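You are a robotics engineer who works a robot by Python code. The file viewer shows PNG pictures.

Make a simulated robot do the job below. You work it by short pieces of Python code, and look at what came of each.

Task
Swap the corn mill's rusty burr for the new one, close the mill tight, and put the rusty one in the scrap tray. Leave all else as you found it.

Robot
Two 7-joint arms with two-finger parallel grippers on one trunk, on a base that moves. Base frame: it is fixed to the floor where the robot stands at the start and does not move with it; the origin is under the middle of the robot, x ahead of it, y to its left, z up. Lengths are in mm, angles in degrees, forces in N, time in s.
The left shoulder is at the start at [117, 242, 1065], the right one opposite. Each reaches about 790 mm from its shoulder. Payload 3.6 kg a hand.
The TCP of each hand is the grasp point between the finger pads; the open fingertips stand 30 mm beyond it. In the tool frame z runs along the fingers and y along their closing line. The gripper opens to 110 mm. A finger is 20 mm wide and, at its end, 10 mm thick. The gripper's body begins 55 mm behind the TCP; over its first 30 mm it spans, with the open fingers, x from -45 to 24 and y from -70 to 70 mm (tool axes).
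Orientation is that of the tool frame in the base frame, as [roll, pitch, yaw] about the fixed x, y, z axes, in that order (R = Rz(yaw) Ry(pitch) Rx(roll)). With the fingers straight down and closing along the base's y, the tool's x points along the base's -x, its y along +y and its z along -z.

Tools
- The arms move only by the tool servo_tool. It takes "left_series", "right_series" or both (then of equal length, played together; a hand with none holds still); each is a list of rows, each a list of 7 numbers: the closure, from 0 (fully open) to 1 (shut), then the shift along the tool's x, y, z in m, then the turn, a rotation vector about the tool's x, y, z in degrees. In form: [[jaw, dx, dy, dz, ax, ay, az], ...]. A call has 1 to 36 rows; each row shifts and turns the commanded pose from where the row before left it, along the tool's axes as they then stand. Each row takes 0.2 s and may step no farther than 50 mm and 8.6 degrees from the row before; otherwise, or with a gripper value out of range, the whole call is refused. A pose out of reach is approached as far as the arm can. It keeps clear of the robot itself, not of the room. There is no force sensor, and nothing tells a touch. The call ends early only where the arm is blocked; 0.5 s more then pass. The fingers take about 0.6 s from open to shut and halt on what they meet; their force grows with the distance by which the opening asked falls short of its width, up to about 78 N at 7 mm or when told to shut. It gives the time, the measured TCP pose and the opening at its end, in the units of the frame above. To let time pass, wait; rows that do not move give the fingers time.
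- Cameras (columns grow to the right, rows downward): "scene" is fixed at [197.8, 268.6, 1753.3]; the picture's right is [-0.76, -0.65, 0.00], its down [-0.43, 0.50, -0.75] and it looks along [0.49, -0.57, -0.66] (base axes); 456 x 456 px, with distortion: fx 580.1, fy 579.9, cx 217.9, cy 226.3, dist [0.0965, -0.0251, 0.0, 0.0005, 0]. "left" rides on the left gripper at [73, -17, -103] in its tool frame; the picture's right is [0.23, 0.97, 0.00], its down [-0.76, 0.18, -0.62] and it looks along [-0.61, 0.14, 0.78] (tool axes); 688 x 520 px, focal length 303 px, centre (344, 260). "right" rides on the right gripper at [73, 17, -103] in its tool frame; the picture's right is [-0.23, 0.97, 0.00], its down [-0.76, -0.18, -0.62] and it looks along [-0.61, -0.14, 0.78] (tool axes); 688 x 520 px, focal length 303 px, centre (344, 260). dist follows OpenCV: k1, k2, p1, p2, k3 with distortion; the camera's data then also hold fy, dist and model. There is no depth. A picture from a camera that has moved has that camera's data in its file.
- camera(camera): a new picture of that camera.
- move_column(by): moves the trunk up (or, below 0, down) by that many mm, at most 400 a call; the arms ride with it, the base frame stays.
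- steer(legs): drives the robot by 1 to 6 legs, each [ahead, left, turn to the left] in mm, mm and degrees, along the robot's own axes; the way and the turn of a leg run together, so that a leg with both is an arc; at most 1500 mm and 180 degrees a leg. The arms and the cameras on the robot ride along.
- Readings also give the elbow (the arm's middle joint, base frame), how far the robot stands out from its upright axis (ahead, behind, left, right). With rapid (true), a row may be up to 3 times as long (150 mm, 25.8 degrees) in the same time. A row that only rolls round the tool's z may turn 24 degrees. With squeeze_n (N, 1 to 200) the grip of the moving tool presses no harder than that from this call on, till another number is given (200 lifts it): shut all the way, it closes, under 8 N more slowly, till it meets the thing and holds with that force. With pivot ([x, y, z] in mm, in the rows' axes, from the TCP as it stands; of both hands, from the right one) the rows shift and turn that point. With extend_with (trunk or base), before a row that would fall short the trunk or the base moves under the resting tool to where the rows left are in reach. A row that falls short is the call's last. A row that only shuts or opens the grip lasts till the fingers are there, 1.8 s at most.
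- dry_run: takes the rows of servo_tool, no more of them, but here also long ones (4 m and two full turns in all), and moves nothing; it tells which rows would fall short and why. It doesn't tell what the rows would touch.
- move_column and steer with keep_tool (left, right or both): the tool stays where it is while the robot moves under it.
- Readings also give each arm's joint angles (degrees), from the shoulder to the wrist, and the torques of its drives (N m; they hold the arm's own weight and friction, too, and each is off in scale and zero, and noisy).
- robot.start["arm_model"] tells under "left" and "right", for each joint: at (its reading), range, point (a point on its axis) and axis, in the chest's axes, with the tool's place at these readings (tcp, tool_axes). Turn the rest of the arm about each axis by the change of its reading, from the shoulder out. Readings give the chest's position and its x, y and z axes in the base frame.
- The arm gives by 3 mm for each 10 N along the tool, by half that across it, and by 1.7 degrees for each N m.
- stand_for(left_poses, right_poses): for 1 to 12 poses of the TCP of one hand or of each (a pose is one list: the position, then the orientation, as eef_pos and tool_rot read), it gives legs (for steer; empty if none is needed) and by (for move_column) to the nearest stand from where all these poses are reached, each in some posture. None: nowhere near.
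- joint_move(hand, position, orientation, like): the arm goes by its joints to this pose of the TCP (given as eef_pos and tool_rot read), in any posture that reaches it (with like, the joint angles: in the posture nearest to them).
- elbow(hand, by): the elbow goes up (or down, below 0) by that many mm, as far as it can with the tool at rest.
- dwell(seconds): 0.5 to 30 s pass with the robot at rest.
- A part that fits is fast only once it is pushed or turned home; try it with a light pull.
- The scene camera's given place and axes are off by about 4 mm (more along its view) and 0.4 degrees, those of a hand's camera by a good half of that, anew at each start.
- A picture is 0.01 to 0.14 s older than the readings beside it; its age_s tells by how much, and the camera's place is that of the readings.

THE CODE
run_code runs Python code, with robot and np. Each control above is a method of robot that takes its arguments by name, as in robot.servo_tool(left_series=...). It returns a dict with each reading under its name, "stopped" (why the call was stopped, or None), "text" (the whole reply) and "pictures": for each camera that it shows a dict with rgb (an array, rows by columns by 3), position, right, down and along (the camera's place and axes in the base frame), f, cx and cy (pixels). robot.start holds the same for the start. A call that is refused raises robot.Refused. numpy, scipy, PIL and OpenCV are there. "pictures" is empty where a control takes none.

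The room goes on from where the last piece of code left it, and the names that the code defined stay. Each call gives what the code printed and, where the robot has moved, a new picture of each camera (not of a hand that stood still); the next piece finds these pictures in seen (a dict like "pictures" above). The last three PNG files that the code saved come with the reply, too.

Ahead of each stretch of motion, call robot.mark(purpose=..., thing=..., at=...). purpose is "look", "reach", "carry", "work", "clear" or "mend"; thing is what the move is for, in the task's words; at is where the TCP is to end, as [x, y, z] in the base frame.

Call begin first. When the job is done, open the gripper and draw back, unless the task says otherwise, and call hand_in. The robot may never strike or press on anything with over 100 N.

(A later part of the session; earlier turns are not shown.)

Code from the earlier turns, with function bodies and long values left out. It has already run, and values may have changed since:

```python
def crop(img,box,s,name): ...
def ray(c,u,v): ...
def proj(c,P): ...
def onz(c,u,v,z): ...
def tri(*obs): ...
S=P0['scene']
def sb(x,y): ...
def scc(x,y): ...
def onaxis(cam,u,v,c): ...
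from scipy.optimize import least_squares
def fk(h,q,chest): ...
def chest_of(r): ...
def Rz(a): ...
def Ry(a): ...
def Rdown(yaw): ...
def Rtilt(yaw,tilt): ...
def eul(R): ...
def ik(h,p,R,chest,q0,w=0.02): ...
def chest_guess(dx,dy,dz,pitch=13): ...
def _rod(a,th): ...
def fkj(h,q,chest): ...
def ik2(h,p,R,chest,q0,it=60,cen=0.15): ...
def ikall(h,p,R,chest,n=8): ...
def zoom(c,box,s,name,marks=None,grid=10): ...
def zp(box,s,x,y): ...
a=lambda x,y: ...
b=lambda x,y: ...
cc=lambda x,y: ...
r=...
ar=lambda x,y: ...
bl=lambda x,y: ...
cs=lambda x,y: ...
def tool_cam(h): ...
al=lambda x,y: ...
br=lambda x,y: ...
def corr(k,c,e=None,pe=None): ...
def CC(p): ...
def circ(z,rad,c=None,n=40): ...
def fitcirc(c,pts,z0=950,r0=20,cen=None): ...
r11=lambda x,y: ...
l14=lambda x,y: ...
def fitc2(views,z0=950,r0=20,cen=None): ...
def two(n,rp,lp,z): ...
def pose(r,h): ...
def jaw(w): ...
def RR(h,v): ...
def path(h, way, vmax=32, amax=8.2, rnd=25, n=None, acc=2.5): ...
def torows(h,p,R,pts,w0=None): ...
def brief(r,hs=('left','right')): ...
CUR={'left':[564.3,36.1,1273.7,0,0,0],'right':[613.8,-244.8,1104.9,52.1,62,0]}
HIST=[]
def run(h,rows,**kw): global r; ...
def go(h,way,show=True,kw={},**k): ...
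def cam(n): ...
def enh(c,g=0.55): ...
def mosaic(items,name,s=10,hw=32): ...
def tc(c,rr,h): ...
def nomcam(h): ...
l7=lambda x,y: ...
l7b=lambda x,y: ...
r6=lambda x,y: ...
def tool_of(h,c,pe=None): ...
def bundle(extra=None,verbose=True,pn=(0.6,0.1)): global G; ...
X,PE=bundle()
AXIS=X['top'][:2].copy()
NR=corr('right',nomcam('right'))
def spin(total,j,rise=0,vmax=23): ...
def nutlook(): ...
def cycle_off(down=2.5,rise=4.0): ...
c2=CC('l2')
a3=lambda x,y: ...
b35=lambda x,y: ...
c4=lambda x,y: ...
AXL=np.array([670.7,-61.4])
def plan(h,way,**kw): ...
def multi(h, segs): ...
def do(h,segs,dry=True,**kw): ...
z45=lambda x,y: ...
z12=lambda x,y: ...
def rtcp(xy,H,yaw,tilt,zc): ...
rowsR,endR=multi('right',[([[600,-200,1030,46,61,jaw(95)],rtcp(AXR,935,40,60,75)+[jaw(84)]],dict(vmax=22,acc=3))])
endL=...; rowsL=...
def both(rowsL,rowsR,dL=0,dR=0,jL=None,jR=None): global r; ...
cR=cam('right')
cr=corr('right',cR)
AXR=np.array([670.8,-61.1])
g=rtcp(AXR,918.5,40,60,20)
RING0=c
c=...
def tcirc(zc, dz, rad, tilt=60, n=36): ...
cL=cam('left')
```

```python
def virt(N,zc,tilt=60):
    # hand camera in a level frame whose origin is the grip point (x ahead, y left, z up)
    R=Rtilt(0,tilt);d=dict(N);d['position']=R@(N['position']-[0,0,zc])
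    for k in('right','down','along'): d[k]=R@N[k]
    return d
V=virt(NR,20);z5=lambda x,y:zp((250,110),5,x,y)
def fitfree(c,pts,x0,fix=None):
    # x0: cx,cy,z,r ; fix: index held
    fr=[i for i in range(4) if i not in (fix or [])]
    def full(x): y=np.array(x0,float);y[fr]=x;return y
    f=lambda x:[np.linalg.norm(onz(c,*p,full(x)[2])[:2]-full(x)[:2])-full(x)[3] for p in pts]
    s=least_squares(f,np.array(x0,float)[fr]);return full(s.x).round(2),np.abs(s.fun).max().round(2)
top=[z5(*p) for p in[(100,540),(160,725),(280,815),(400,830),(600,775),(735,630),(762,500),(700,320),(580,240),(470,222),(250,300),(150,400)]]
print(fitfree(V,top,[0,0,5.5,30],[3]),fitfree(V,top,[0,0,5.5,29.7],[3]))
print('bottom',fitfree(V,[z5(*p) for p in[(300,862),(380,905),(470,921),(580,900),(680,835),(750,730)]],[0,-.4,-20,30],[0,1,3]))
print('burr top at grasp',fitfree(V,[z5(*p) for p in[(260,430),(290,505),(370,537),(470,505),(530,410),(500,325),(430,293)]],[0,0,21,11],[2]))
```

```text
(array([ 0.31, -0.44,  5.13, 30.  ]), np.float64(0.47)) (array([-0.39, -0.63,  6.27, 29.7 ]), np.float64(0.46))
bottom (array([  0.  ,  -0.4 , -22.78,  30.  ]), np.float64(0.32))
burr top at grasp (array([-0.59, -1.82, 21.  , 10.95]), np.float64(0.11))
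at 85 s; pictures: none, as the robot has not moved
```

```python
RINGXY=(650,-225)
c=do('right',[([rtcp(AXR,1068,40,60,20)+[1],rtcp((648,-135),1064,40,60,20)+[1],rtcp(RINGXY,990,40,60,20)+[1],rtcp(RINGXY,836,40,60,20)+[1]],dict(vmax=30,acc=2.5,rnd=14)),([rtcp(RINGXY,823.5,40,60,20)+[1]],dict(vmax=6,acc=1))])
RINGDOWN0=c
zoom(enh(c,.7),(250,110,450,310),5,'b.png',marks=proj(NR,np.r_[tcirc(20,5.5,30)]))
cL=cam('left');zoom(enh(cL,.7),(110,100,230,250),7,'c.png',grid=5);BARE_L=cL
cS=cam('scene');zoom(enh(cS,.8),(95,335,165,425),11,'a.png',grid=5)
```

```text
t 89.4 stopped None
right [636.7, -237.9, 836.1] [179.6, -60.0, 40.3] w 58.7 
   q [36.1, 47.1, -76.7, 95.2, -16.8, -14.9, -103.3] tq [6.69, 4.61, 3.35, 2.76, 0.01, 0.21, 0.03]
n 21 cmd [ 636.7 -236.1  833.5   40.    60.     1. ] cam tcp [ 635.23 -236.79  837.26]
at 89 s; pictures: scene, right, b.png, c.png, a.png
```

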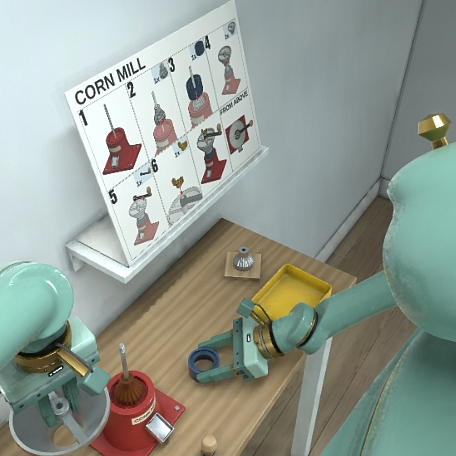

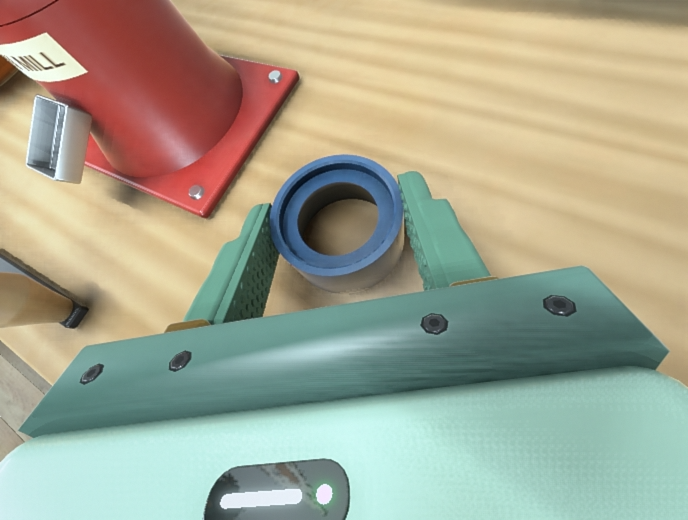

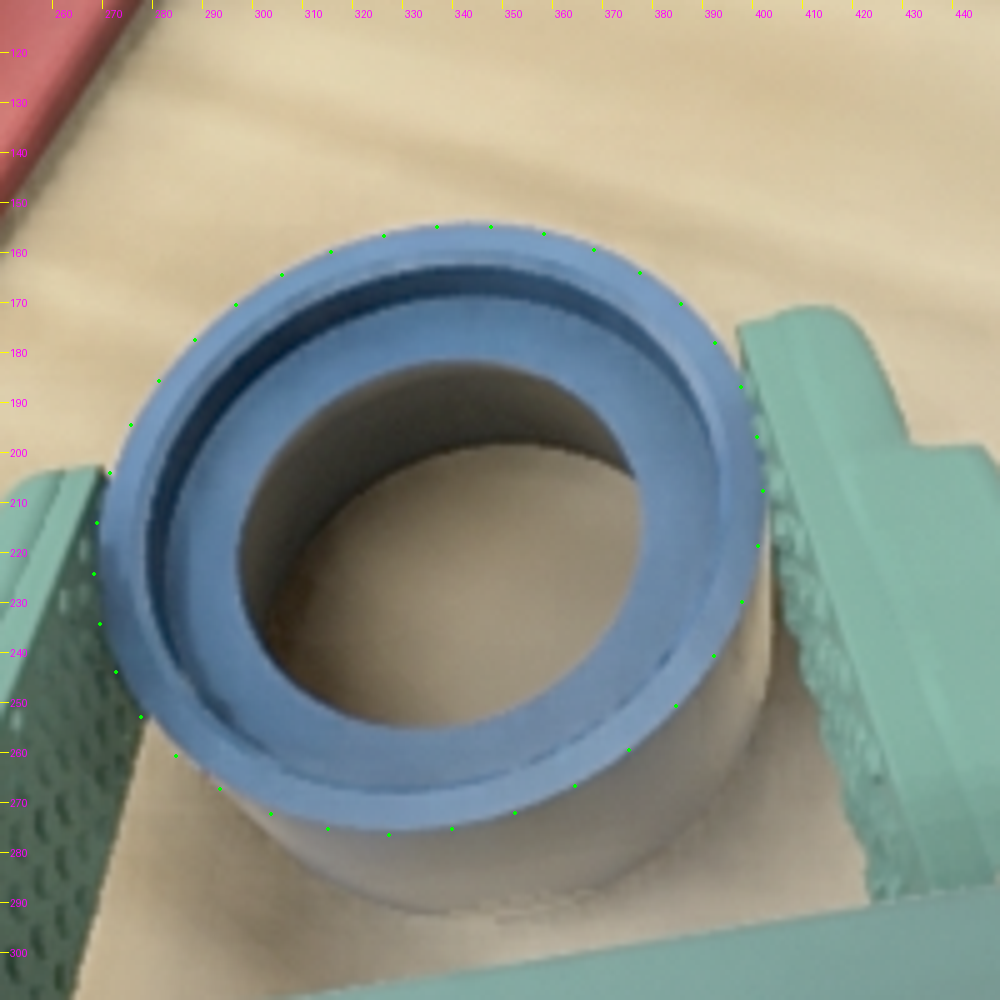

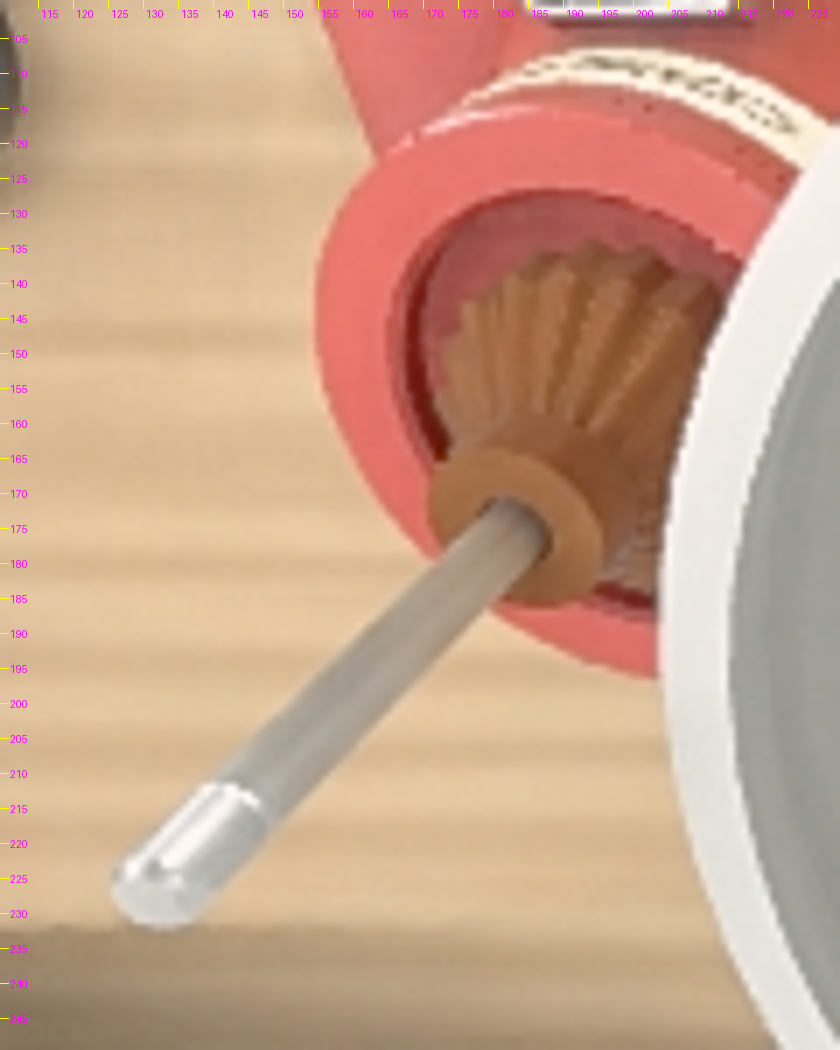

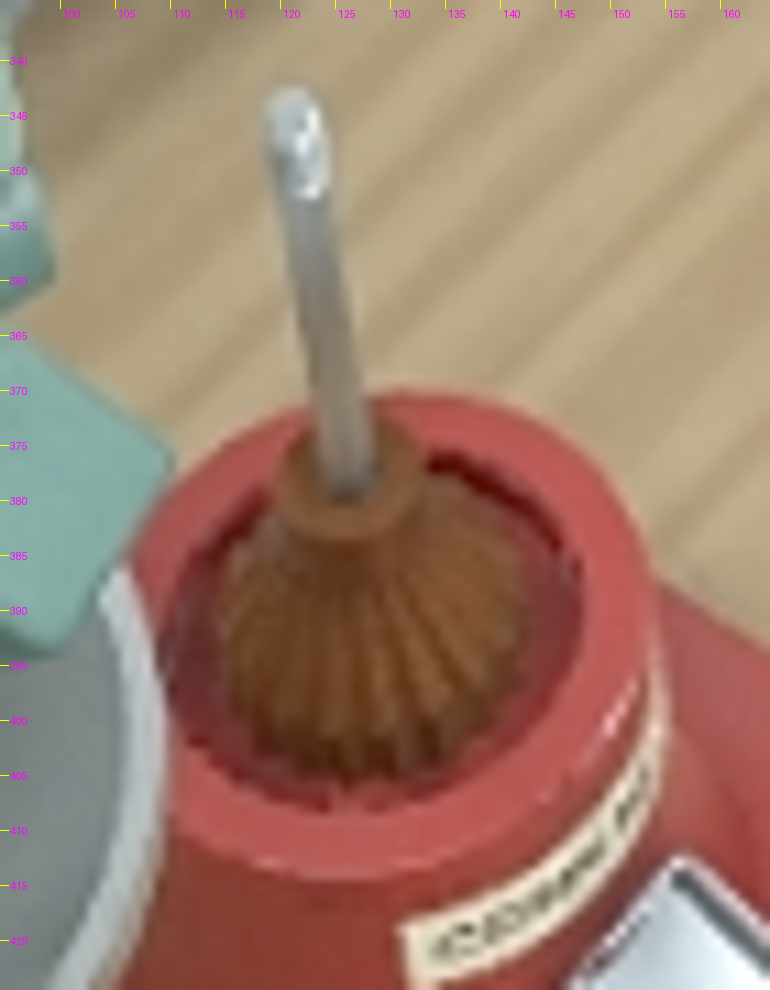

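```python
print('neck bottom',fitfree(V,[z5(*p) for p in[(330,580),(400,612),(480,592),(540,545)]],[-.6,-1.8,5,11],[0,1,3]))
cl=corr('left',BARE_L);z7=lambda x,y:zp((110,100),7,x,y)
ft=fitfree(cl,[z7(*p) for p in[(428,490),(460,455),(500,448),(570,480),(603,555),(560,605),(510,598)]],[*AXR,939.5,11],[2]);print('top',ft)
cx,cy=ft[0][:2]
print('neck bottom',fitfree(cl,[z7(*p) for p in[(490,430),(540,415),(595,432),(640,480)]],[cx,cy,925,11],[0,1,3]))
print('cone',fitfree(cl,[z7(*p) for p in[(440,345),(465,300),(520,255),(590,240),(650,245),(705,272)]],[cx,cy,897,23],[0,1]))
cs_=corr('scene',cS);z11=lambda x,y:zp((95,335),11,x,y)
print('cone S',fitfree(cs_,[z11(*p) for p in[(218,650),(260,740),(350,785),(450,752),(520,660),(528,590)]],[*AXIS,897,23],[2]))
```

```text
neck bottom (array([-0.6 , -1.8 ,  8.01, 11.  ]), np.float64(0.33))
top (array([670.53, -60.82, 939.5 ,  10.76]), np.float64(0.24))
neck bottom (array([670.53, -60.82, 926.82,  11.  ]), np.float64(0.87))
cone (array([670.53, -60.82, 899.53,  24.9 ]), np.float64(1.11))
cone S (array([670.2 , -60.81, 897.  ,  23.38]), np.float64(0.97))
at 89 s; pictures: none, as the robot has not moved
```

```python
robot.mark(purpose="clear",thing="blue ring",at=rtcp(RINGXY,890,40,60,25)[:3])
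RINGDOWN=do('right',[([rtcp(RINGXY,826,40,60,20)+[1]],dict(n=1,acc=1)),([rtcp(RINGXY,826,40,60,20)+[jaw(76)]],dict(n=1,acc=1))])
AXR=np.array([671.2,-62.4])
robot.mark(purpose="reach",thing="rusty burr",at=rtcp(AXR,940.5,40,60,20)[:3])
c=do('right',[([rtcp(RINGXY,890,40,60,25)+[jaw(76)],[628,-170,975,40,60,jaw(60)],rtcp(AXR,944,40,60,72)+[jaw(44)],rtcp(AXR,940.5,40,60,20)+[jaw(40)]],dict(vmax=24,acc=3,rnd=16))])
zoom(enh(c,.7),(280,140,420,300),6,'a.png',marks=proj(NR,np.r_[tcirc(20,-1,11)]),grid=5)
zoom(enh(RINGDOWN,.7),(250,110,450,310),5,'b.png',marks=proj(NR,np.r_[tcirc(20,5.5,30)]))
cL=cam('left');zoom(enh(cL,.7),(110,100,230,250),7,'c.png',grid=5)
```

```text
t 90.2 stopped None
right [636.5, -237.9, 836.1] [-179.4, -59.9, 39.5] w 76.0 
   q [36.2, 47.2, -76.8, 95.2, -16.6, -14.5, -103.1] tq [10.39, 4.18, 5.15, 3.99, -0.07, 0.18, 0.0]
n 2 cmd [ 636.7 -236.1  836.    40.    60.     0.3] cam tcp [ 635.69 -235.8   837.58]
t 94.0 stopped None
right [657.5, -74.1, 950.9] [-179.4, -59.9, 39.5] w 40.5 
   q [56.9, 29.6, -87.5, 105.0, 15.4, -48.2, -103.5] tq [12.61, -0.49, 6.51, 3.97, -0.45, 0.19, -0.01]
n 16 cmd [657.9 -73.5 950.5  40.   60.    0.6] cam tcp [657.76 -74.76 952.23]
at 94 s; pictures: scene, right, a.png, b.png, c.png
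```

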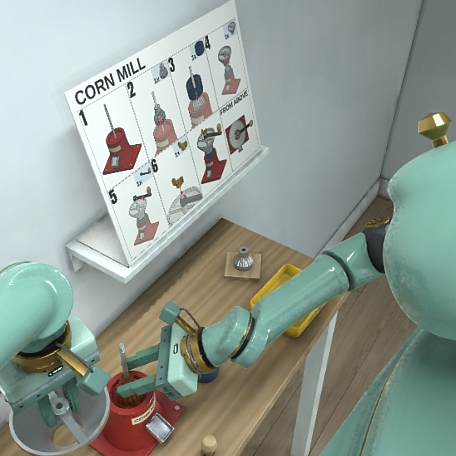

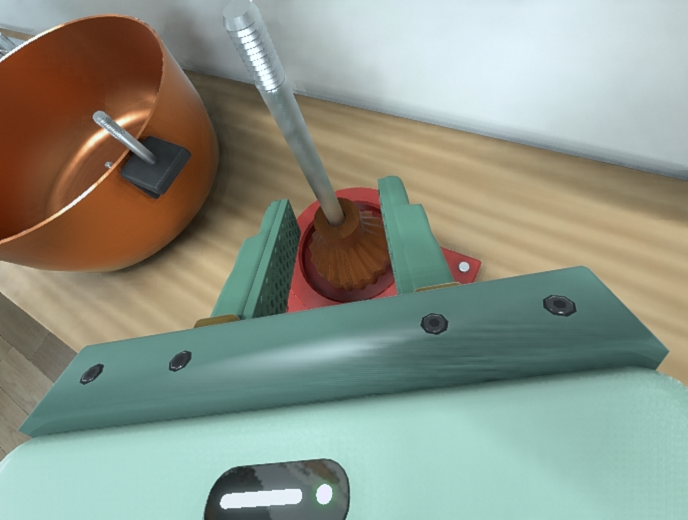

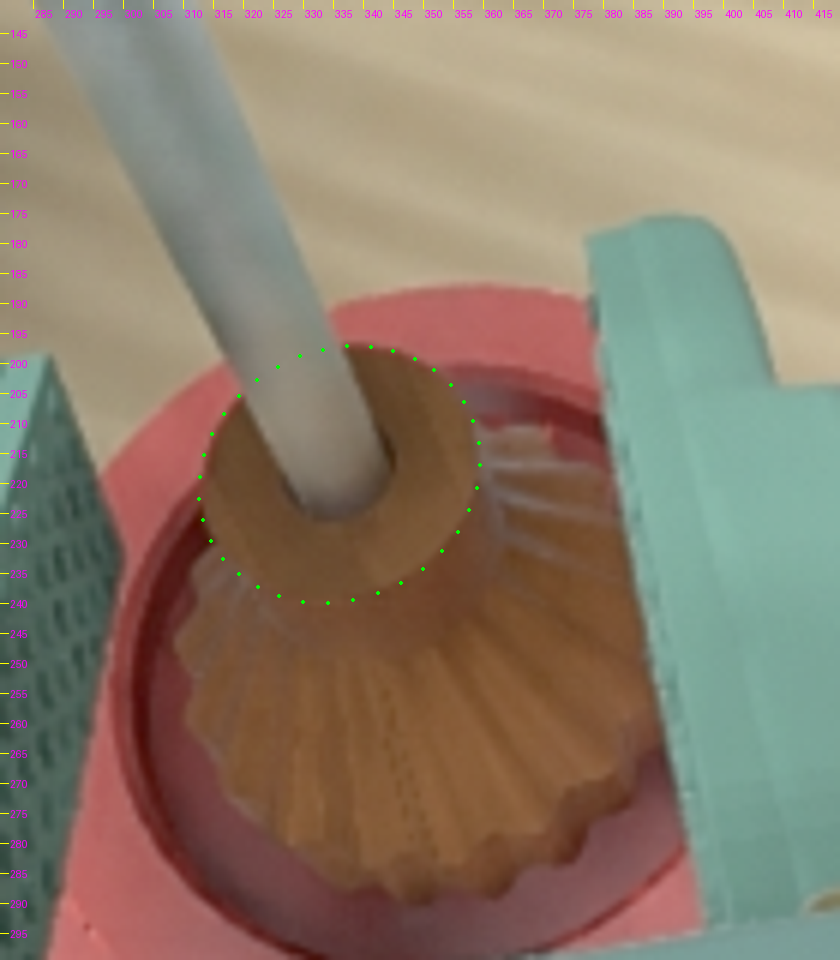

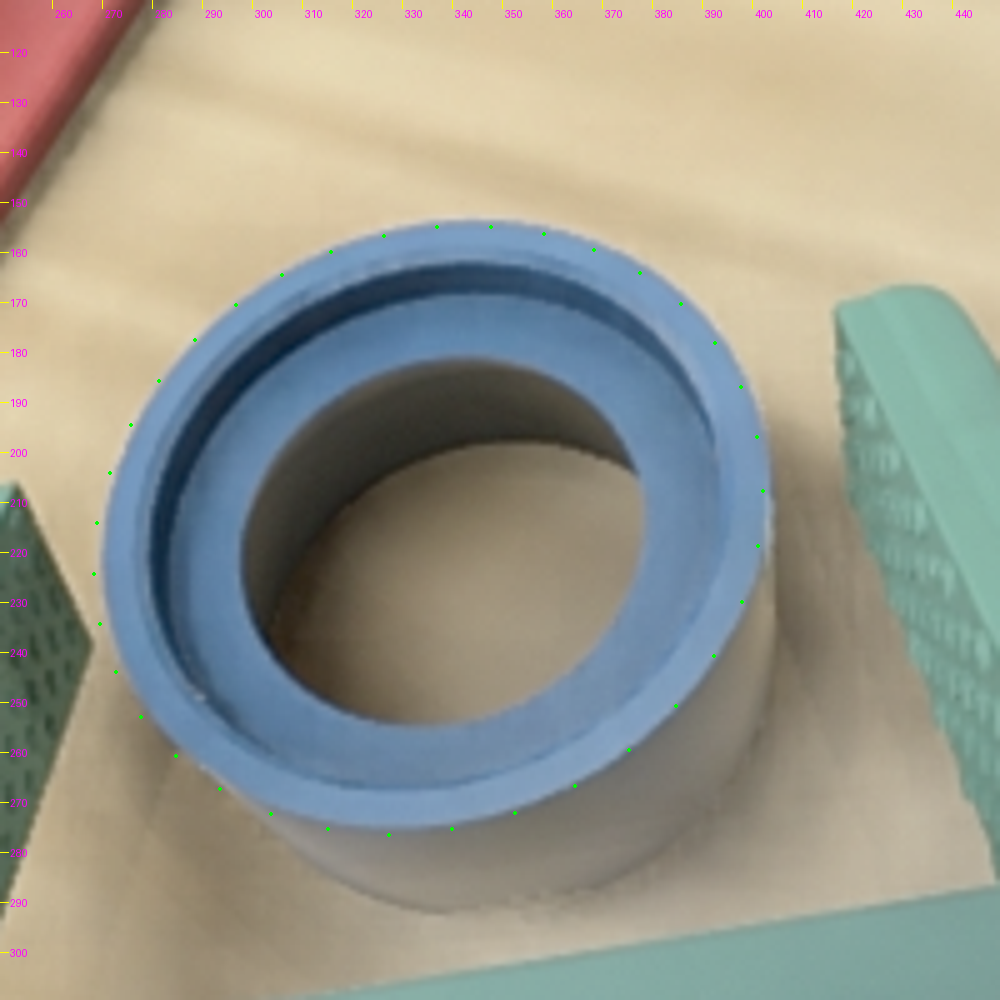

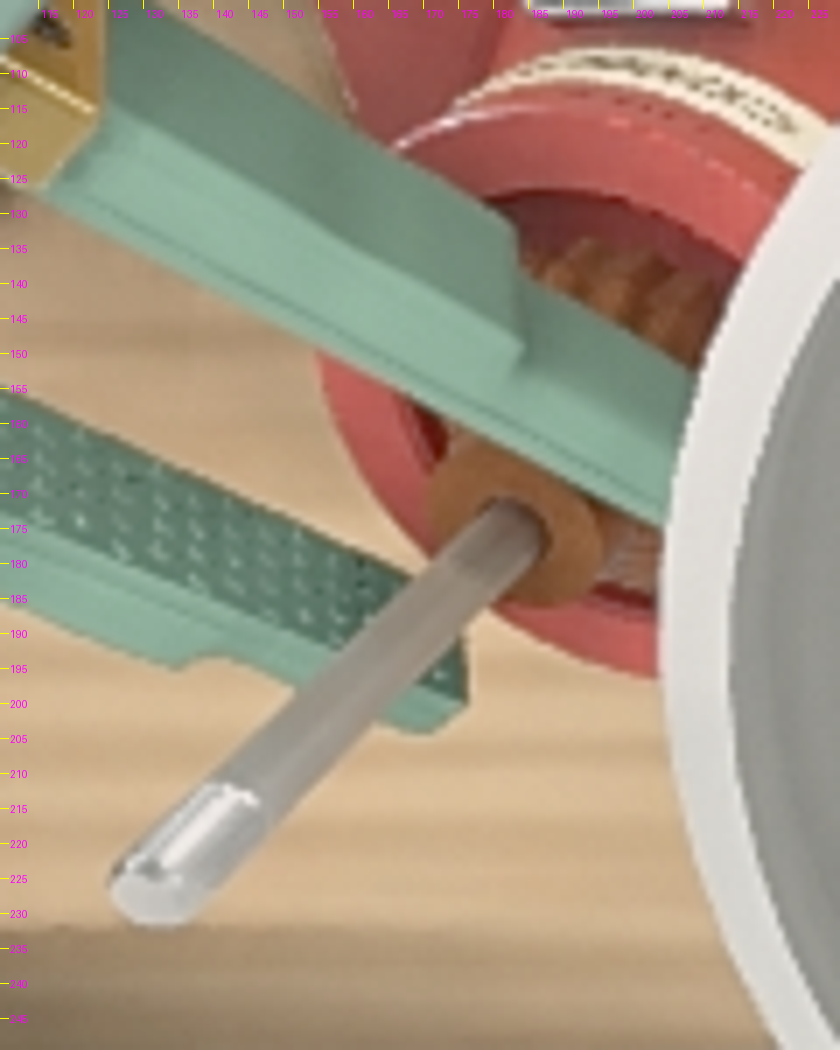

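```python
OLDPRE=c
c=do('right',[([rtcp(AXR,940.5,40,60,20)+[1]],dict(n=1,acc=1))]);OLD0=c
if 18<r['right_gripper_width']<23:
    robot.mark(purpose="carry",thing="rusty burr",at=rtcp((617,-462),850,10,60,20)[:3])
    c=do('right',[([rtcp(AXR,950,40,60,20)+[1]],dict(vmax=6,acc=1))])
    if r['right_eef_pos'][2]>957.5:
        c=do('right',[([rtcp(AXR,1078,40,60,20)+[1]],dict(vmax=16,acc=2))])
zoom(enh(OLD0,.7),(280,140,420,300),6,'a.png',marks=proj(NR,np.r_[tcirc(20,-1,11)]),grid=5)
zoom(enh(c,.7),(280,140,420,300),6,'b.png',marks=proj(NR,np.r_[tcirc(20,-1,11)]),grid=5)
cL=cam('left');zoom(enh(cL,.7),(10,150,210,330),5,'c.png',grid=10)
```

```text
t 95.1 stopped None
right [657.2, -74.4, 951.2] [179.6, -59.8, 40.4] w 21.0 
   q [56.9, 29.6, -87.6, 105.1, 15.3, -48.7, -103.6] tq [13.05, -0.28, 6.12, 3.28, -0.34, -0.07, 0.0]
n 1 cmd [657.9 -73.5 950.5  40.   60.    1. ] cam tcp [656.99 -73.92 951.52]
t 96.0 stopped None
right [656.8, -74.3, 957.1] [179.9, -59.6, 40.0] w 21.0 
   q [58.0, 29.9, -87.6, 106.2, 17.1, -49.5, -103.8] tq [15.78, 1.08, 8.35, 3.66, -0.88, -0.17, -0.04]
n 3 cmd [657.9 -73.5 960.   40.   60.    1. ] cam tcp [657.03 -73.32 959.48]
at 96 s; pictures: scene, right, a.png, b.png, c.png
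```

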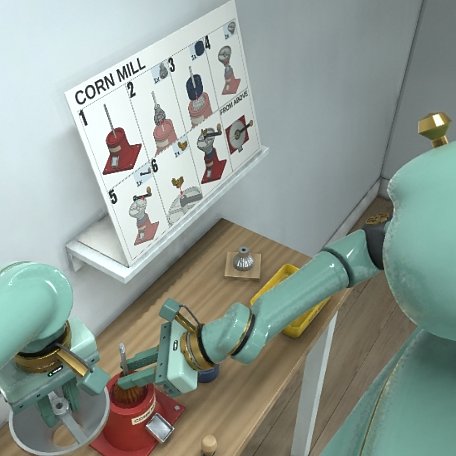

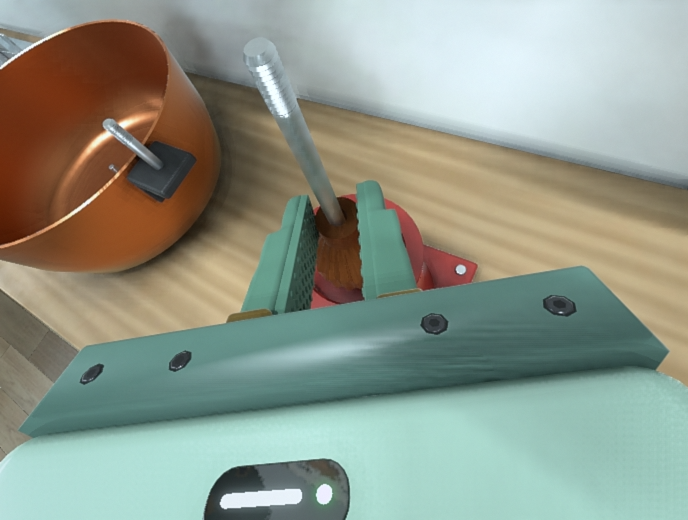

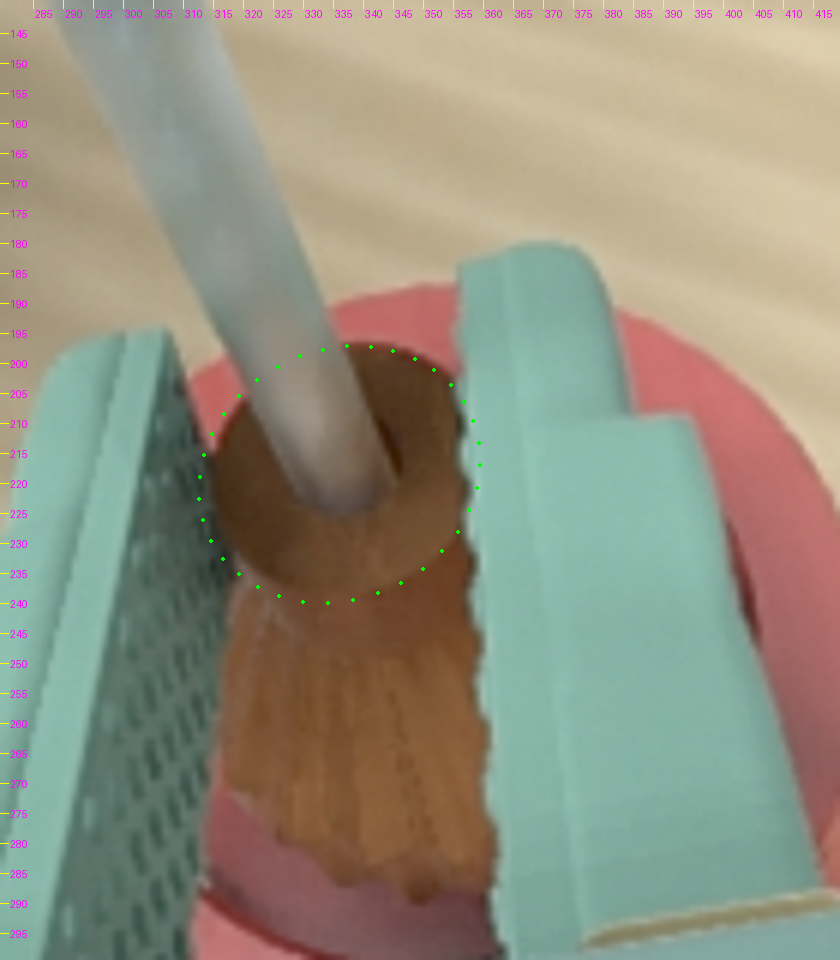

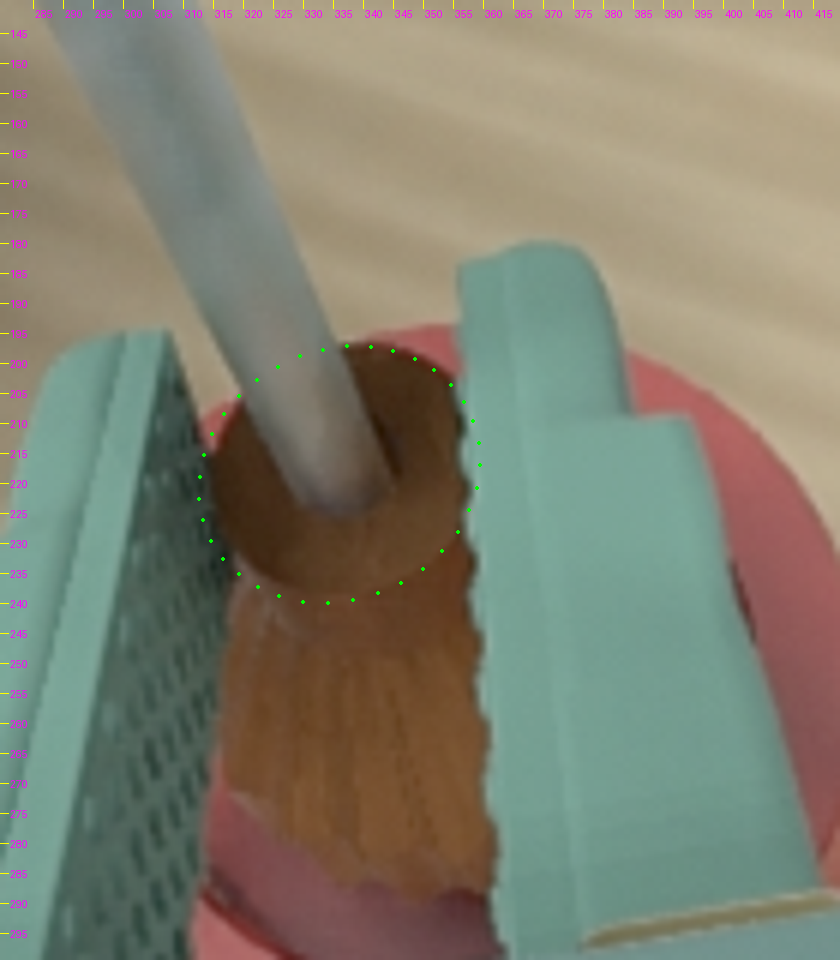

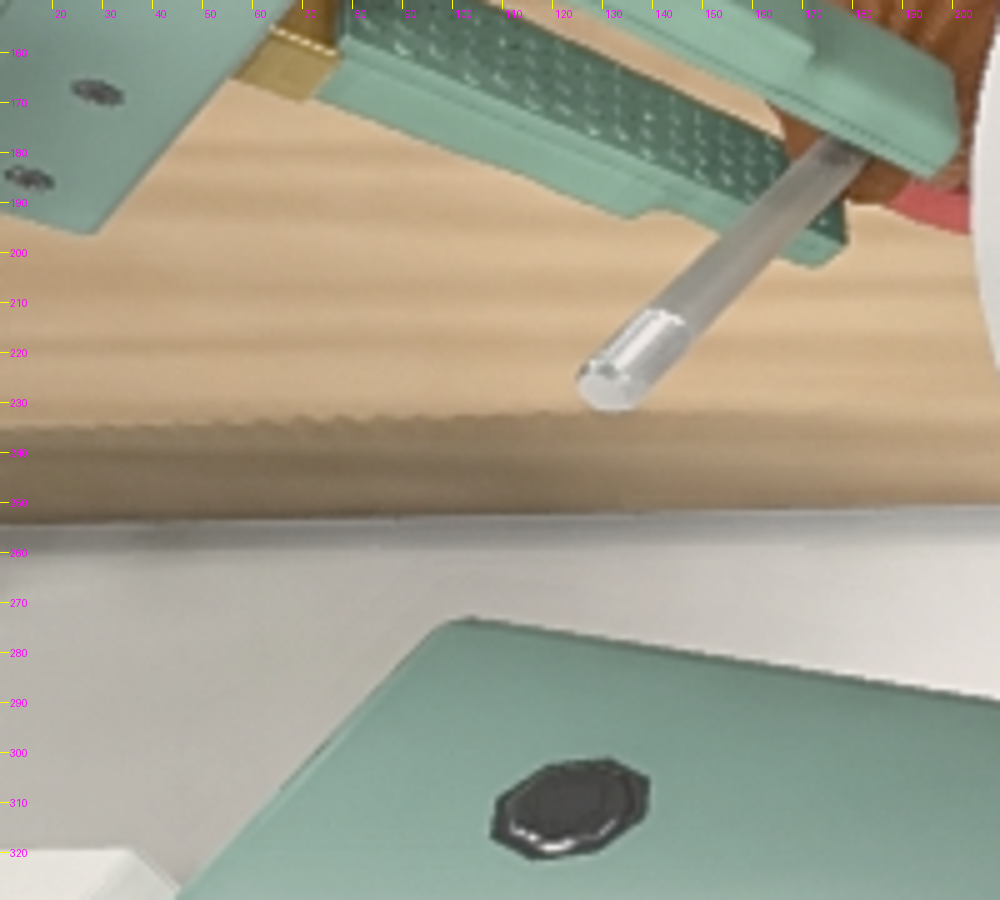

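```python
AXR=np.array([670.7,-61.8])
c=do('right',[([rtcp(AXR,956,40,60,20)+[1],rtcp(AXR,1000,40,60,20)+[1]],dict(vmax=12,acc=1.5))]);OLDMID=c
if r['right_eef_pos'][2]>1004:
    c=do('right',[([rtcp(AXR,1078,40,60,20)+[1]],dict(vmax=16,acc=1.5))])
zoom(enh(OLDMID,.7),(280,140,420,300),6,'a.png',marks=proj(NR,np.r_[tcirc(20,-1,11)]),grid=5)
zoom(enh(c,.7),(280,140,420,300),6,'b.png',marks=proj(NR,np.r_[tcirc(20,-1,11)]),grid=5)
cL=cam('left');zoom(enh(cL,.7),(10,150,210,330),5,'c.png',grid=10)
```

```text
t 97.4 stopped None
right [658.3, -74.5, 1009.5] [179.7, -59.8, 40.2] w 21.0 
   q [63.7, 31.2, -86.6, 112.4, 26.2, -56.0, -103.8] tq [15.12, 0.42, 8.51, 3.86, -0.99, 0.06, 0.01]
n 6 cmd [ 657.4  -72.9 1010.    40.    60.     1. ] cam tcp [ 657.62  -73.46 1010.46]
t 99.2 stopped None
right [657.5, -75.5, 1089.5] [179.6, -59.7, 40.3] w 21.0 
   q [73.6, 32.3, -83.9, 119.0, 41.0, -64.3, -103.1] tq [14.68, 0.46, 8.54, 2.93, -0.93, 0.16, 0.01]
n 7 cmd [ 657.4  -72.9 1088.    40.    60.     1. ] cam tcp [ 658.37  -75.01 1089.28]
at 99 s; pictures: scene, right, a.png, b.png, c.png
```

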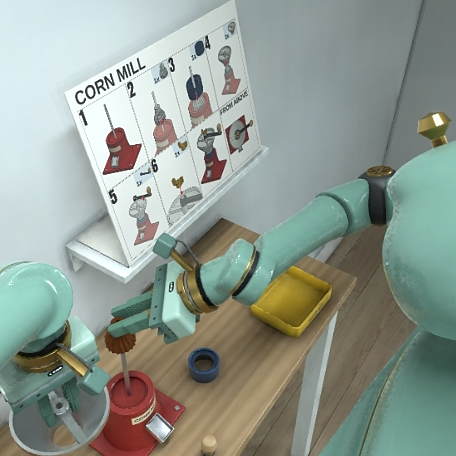

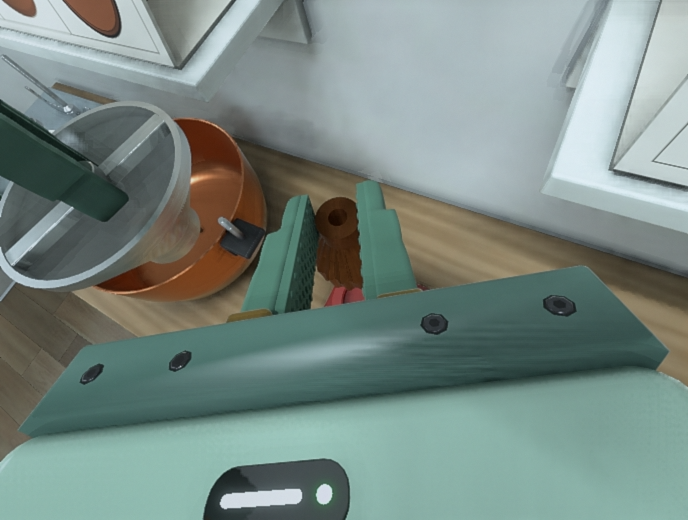

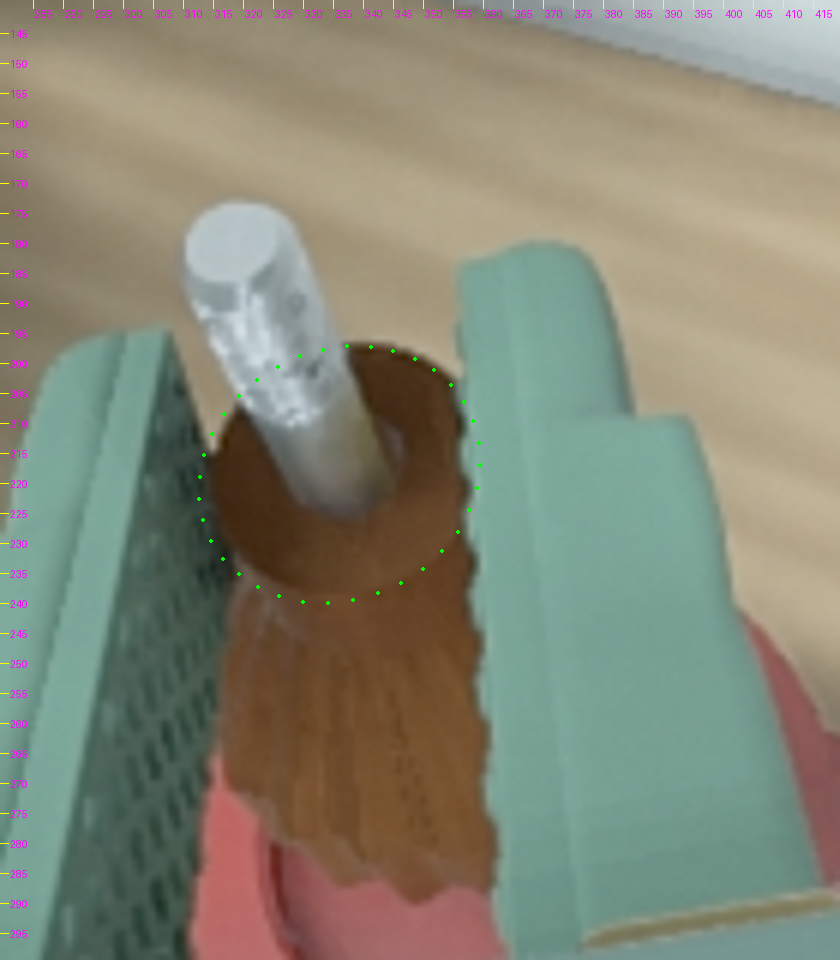

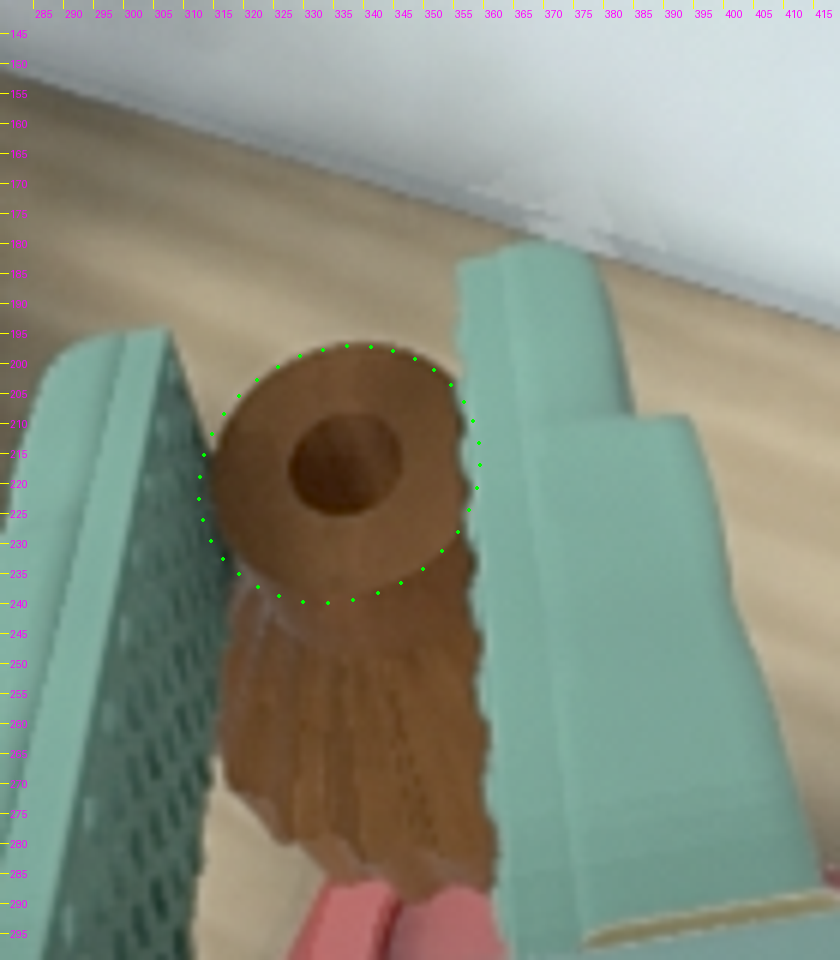

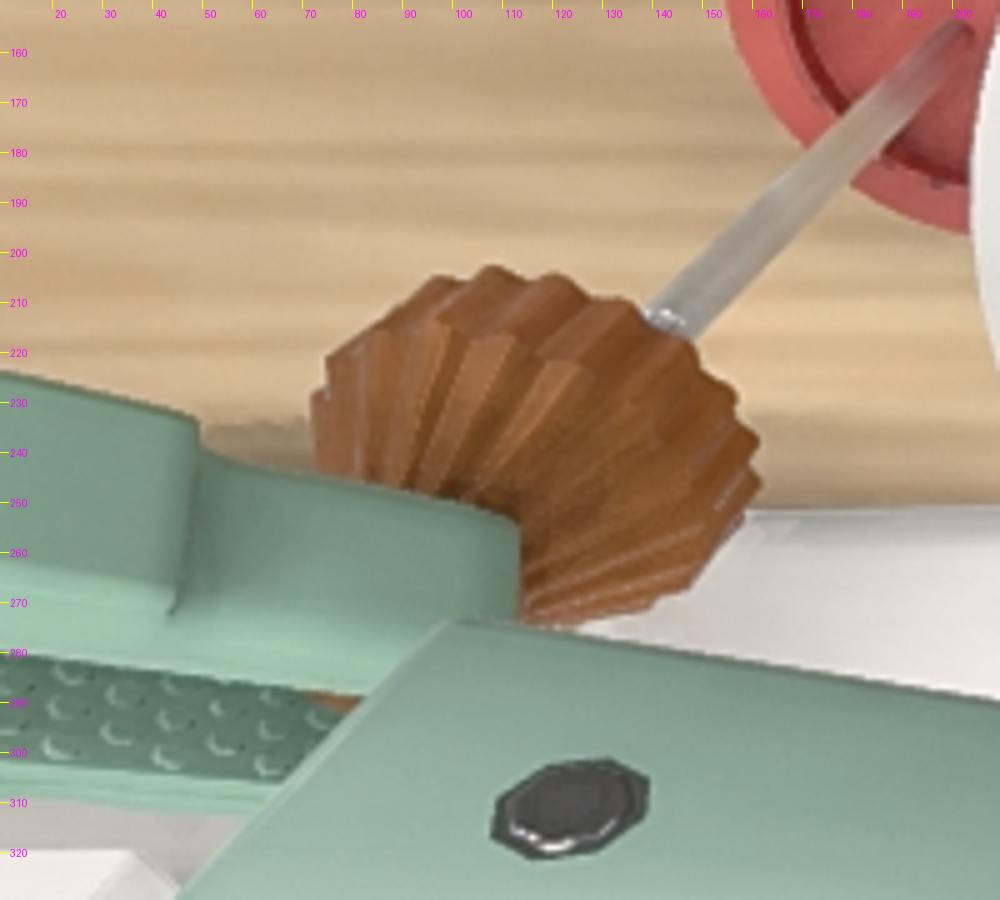

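```python
OLDUP=c;OLDUP_L=cL
c1r=CC('r1');cS=corr('scene',S)
for ps,pr_ in[((527,263),(300,625)),((303,497),(742,525)),((583,653),(580,195))]:
    print('rim',tri((cS,*scc(*ps)),(c1r,*a(*pr_))))
print('floor',tri((cS,*scc(520,325)),(c1r,*a(330,555))))
print([onz(cS,*scc(*p),835).round() for p in [(525,258),(797,400),(585,660),(298,492)]])
```

```text
rim (array([ 674.7 , -532.8 ,  842.24]), array([0.17, 0.17]))
rim (array([ 672.81, -396.52,  833.66]), array([1.52, 1.52]))
rim (array([ 561.01, -405.27,  830.85]), array([0.99, 0.99]))
floor (array([ 672.98, -530.18,  812.43]), array([0.33, 0.33]))
[array([ 681., -541.,  835.]), array([ 566., -546.,  835.]), array([ 556., -400.,  835.]), array([ 673., -395.,  835.])]
at 99 s; pictures: none, as the robot has not moved
```

```python
TR=(622,-466)
c=do('right',[([rtcp((664,-80),1084,39,60,20)+[1],rtcp((640,-200),1060,32,60,20)+[1],rtcp((624,-440),950,12,60,20)+[1],rtcp(TR,905,10,60,20)+[1],rtcp(TR,862,10,60,20)+[1]],dict(vmax=34,acc=3,rnd=20)),([rtcp(TR,848.5,10,60,20)+[1]],dict(vmax=6,acc=1))])
zoom(enh(c,.8),(220,0,480,300),3.5,'a.png',grid=10)
```

```text
t 103.9 stopped None
right [605.9, -469.5, 861.9] [179.9, -60.3, 10.1] w 21.0 
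   q [28.5, 72.2, -75.7, 101.2, -44.7, -31.7, -45.7] tq [3.81, 9.63, 3.26, -0.03, 0.27, 0.0, 0.0]
n 22 cmd [ 604.9 -469.   858.5   10.    60.     1. ] cam tcp [ 604.66 -469.35  864.11]
at 104 s; pictures: scene, right, a.png
```

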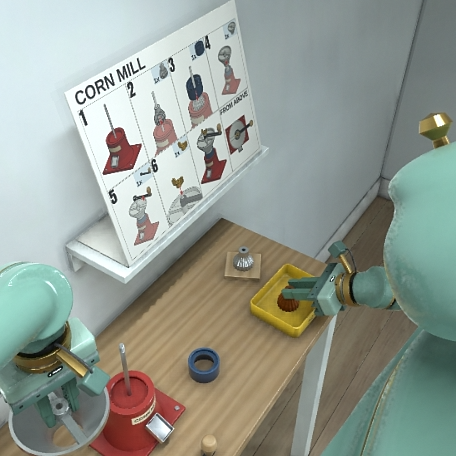

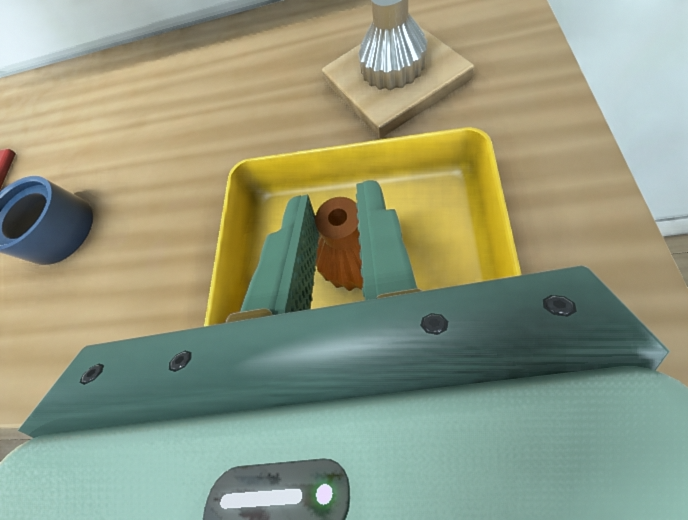

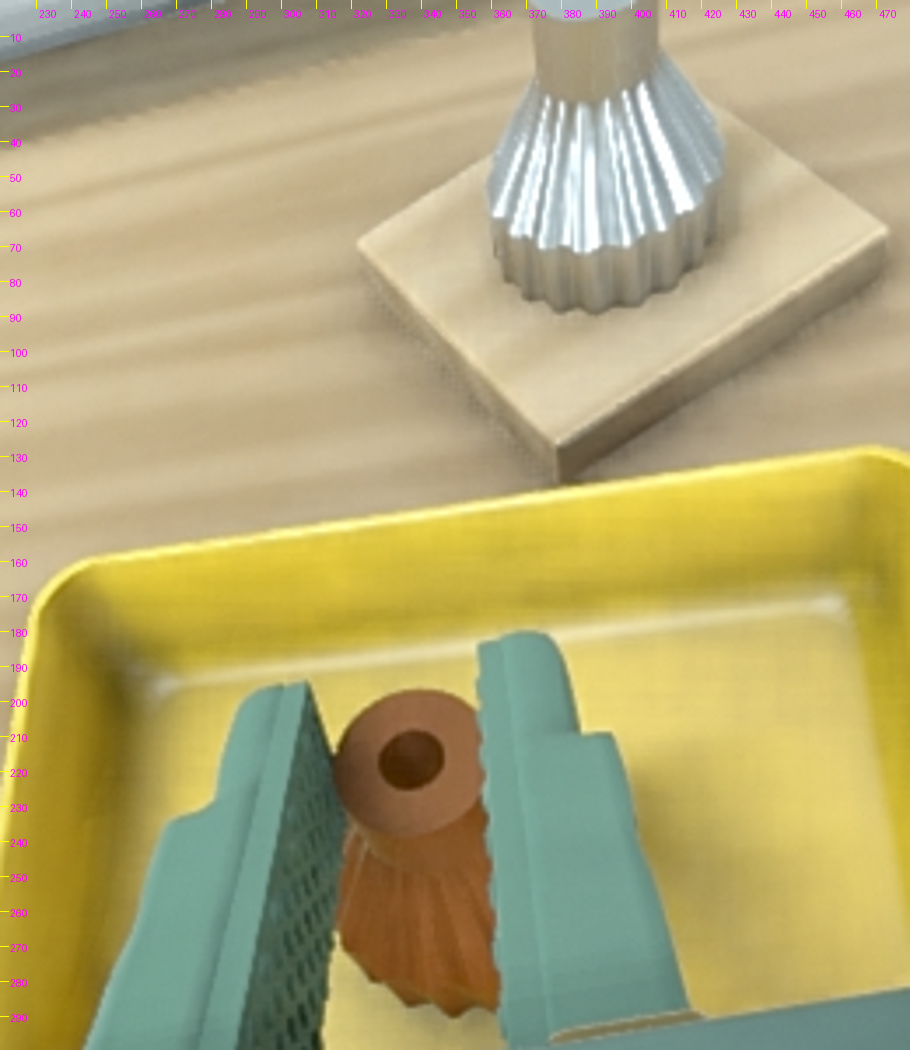

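```python
cr=corr('right',c);z35=lambda x,y:zp((220,0),3.5,x,y)
print(tri((cr,*z35(557,443)),(c2,*al(133,76)),(cS,*scc(358,350))),tri((cr,*z35(358,243)),(c2,*al(390,341)),(cS,*scc(148,336))))
print(onz(cr,*z35(557,443),813.5),onz(cr,*z35(358,243),813.5),X['pad1'],X['pad2'])
print('bottom',fitfree(cr,[z35(*p) for p in[(503,281),(527,300),(561,311),(598,312),(635,306),(670,292),(698,270),(717,242)]],[766,-490,813.5,24],[2]))
print(proj(cr,X['new']))
NEW=np.array([766.4,-490.3])
robot.mark(purpose="clear",thing="rusty burr",at=rtcp(TR,890,10,60,20)[:3])
do('right',[([rtcp(TR,852,10,60,20)+[1]],dict(n=1,acc=1)),([rtcp(TR,852,10,60,20)+[jaw(44)]],dict(n=1,acc=1))])
robot.mark(purpose="reach",thing="new burr",at=rtcp(NEW,860,10,60,20)[:3])
c=do('right',[([rtcp(TR,890,10,60,22)+[jaw(44)],rtcp(NEW,866,10,60,66)+[jaw(44)]],dict(vmax=24,acc=2,rnd=14))])
zoom(enh(c,.8),(270,100,430,280),6,'a.png',marks=proj(corr('right',c),circ(858.6,11,NEW)),grid=5)
```

```text
(array([ 711.45, -480.35,  812.85]), array([1.1 , 0.74, 0.42])) (array([ 774.95, -435.06,  812.44]), array([1.02, 0.88, 0.15]))
[ 712.25 -480.74  813.5 ] [ 775.04 -435.66  813.5 ] [ 710.67 -478.99  813.53] [ 773.65 -433.65  813.5 ]
bottom (array([ 768.72, -490.  ,  813.5 ,   24.06]), np.float64(0.34))
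[389.41  -4.78]
t 104.8 stopped None
right [605.6, -469.7, 861.9] [180.0, -60.0, 9.9] w 44.1 
   q [28.8, 72.4, -76.0, 101.7, -43.4, -31.5, -46.8] tq [7.32, 10.77, 5.23, 2.71, -0.16, -0.5, -0.07]
n 2 cmd [ 604.9 -469.   862.    10.    60.     0.6] cam tcp [ 603.89 -469.46  862.79]
t 107.1 stopped None
right [710.6, -500.2, 898.1] [-179.9, -60.0, 9.9] w 44.1 
   q [45.4, 66.1, -77.3, 85.8, -29.5, -13.3, -65.6] tq [10.0, 8.48, 6.65, 1.32, -0.11, -0.47, 0.03]
n 9 cmd [ 710.1 -500.2  899.    10.    60.     0.6] cam tcp [ 710.12 -501.13  898.71]
at 107 s; pictures: scene, right, a.png
```

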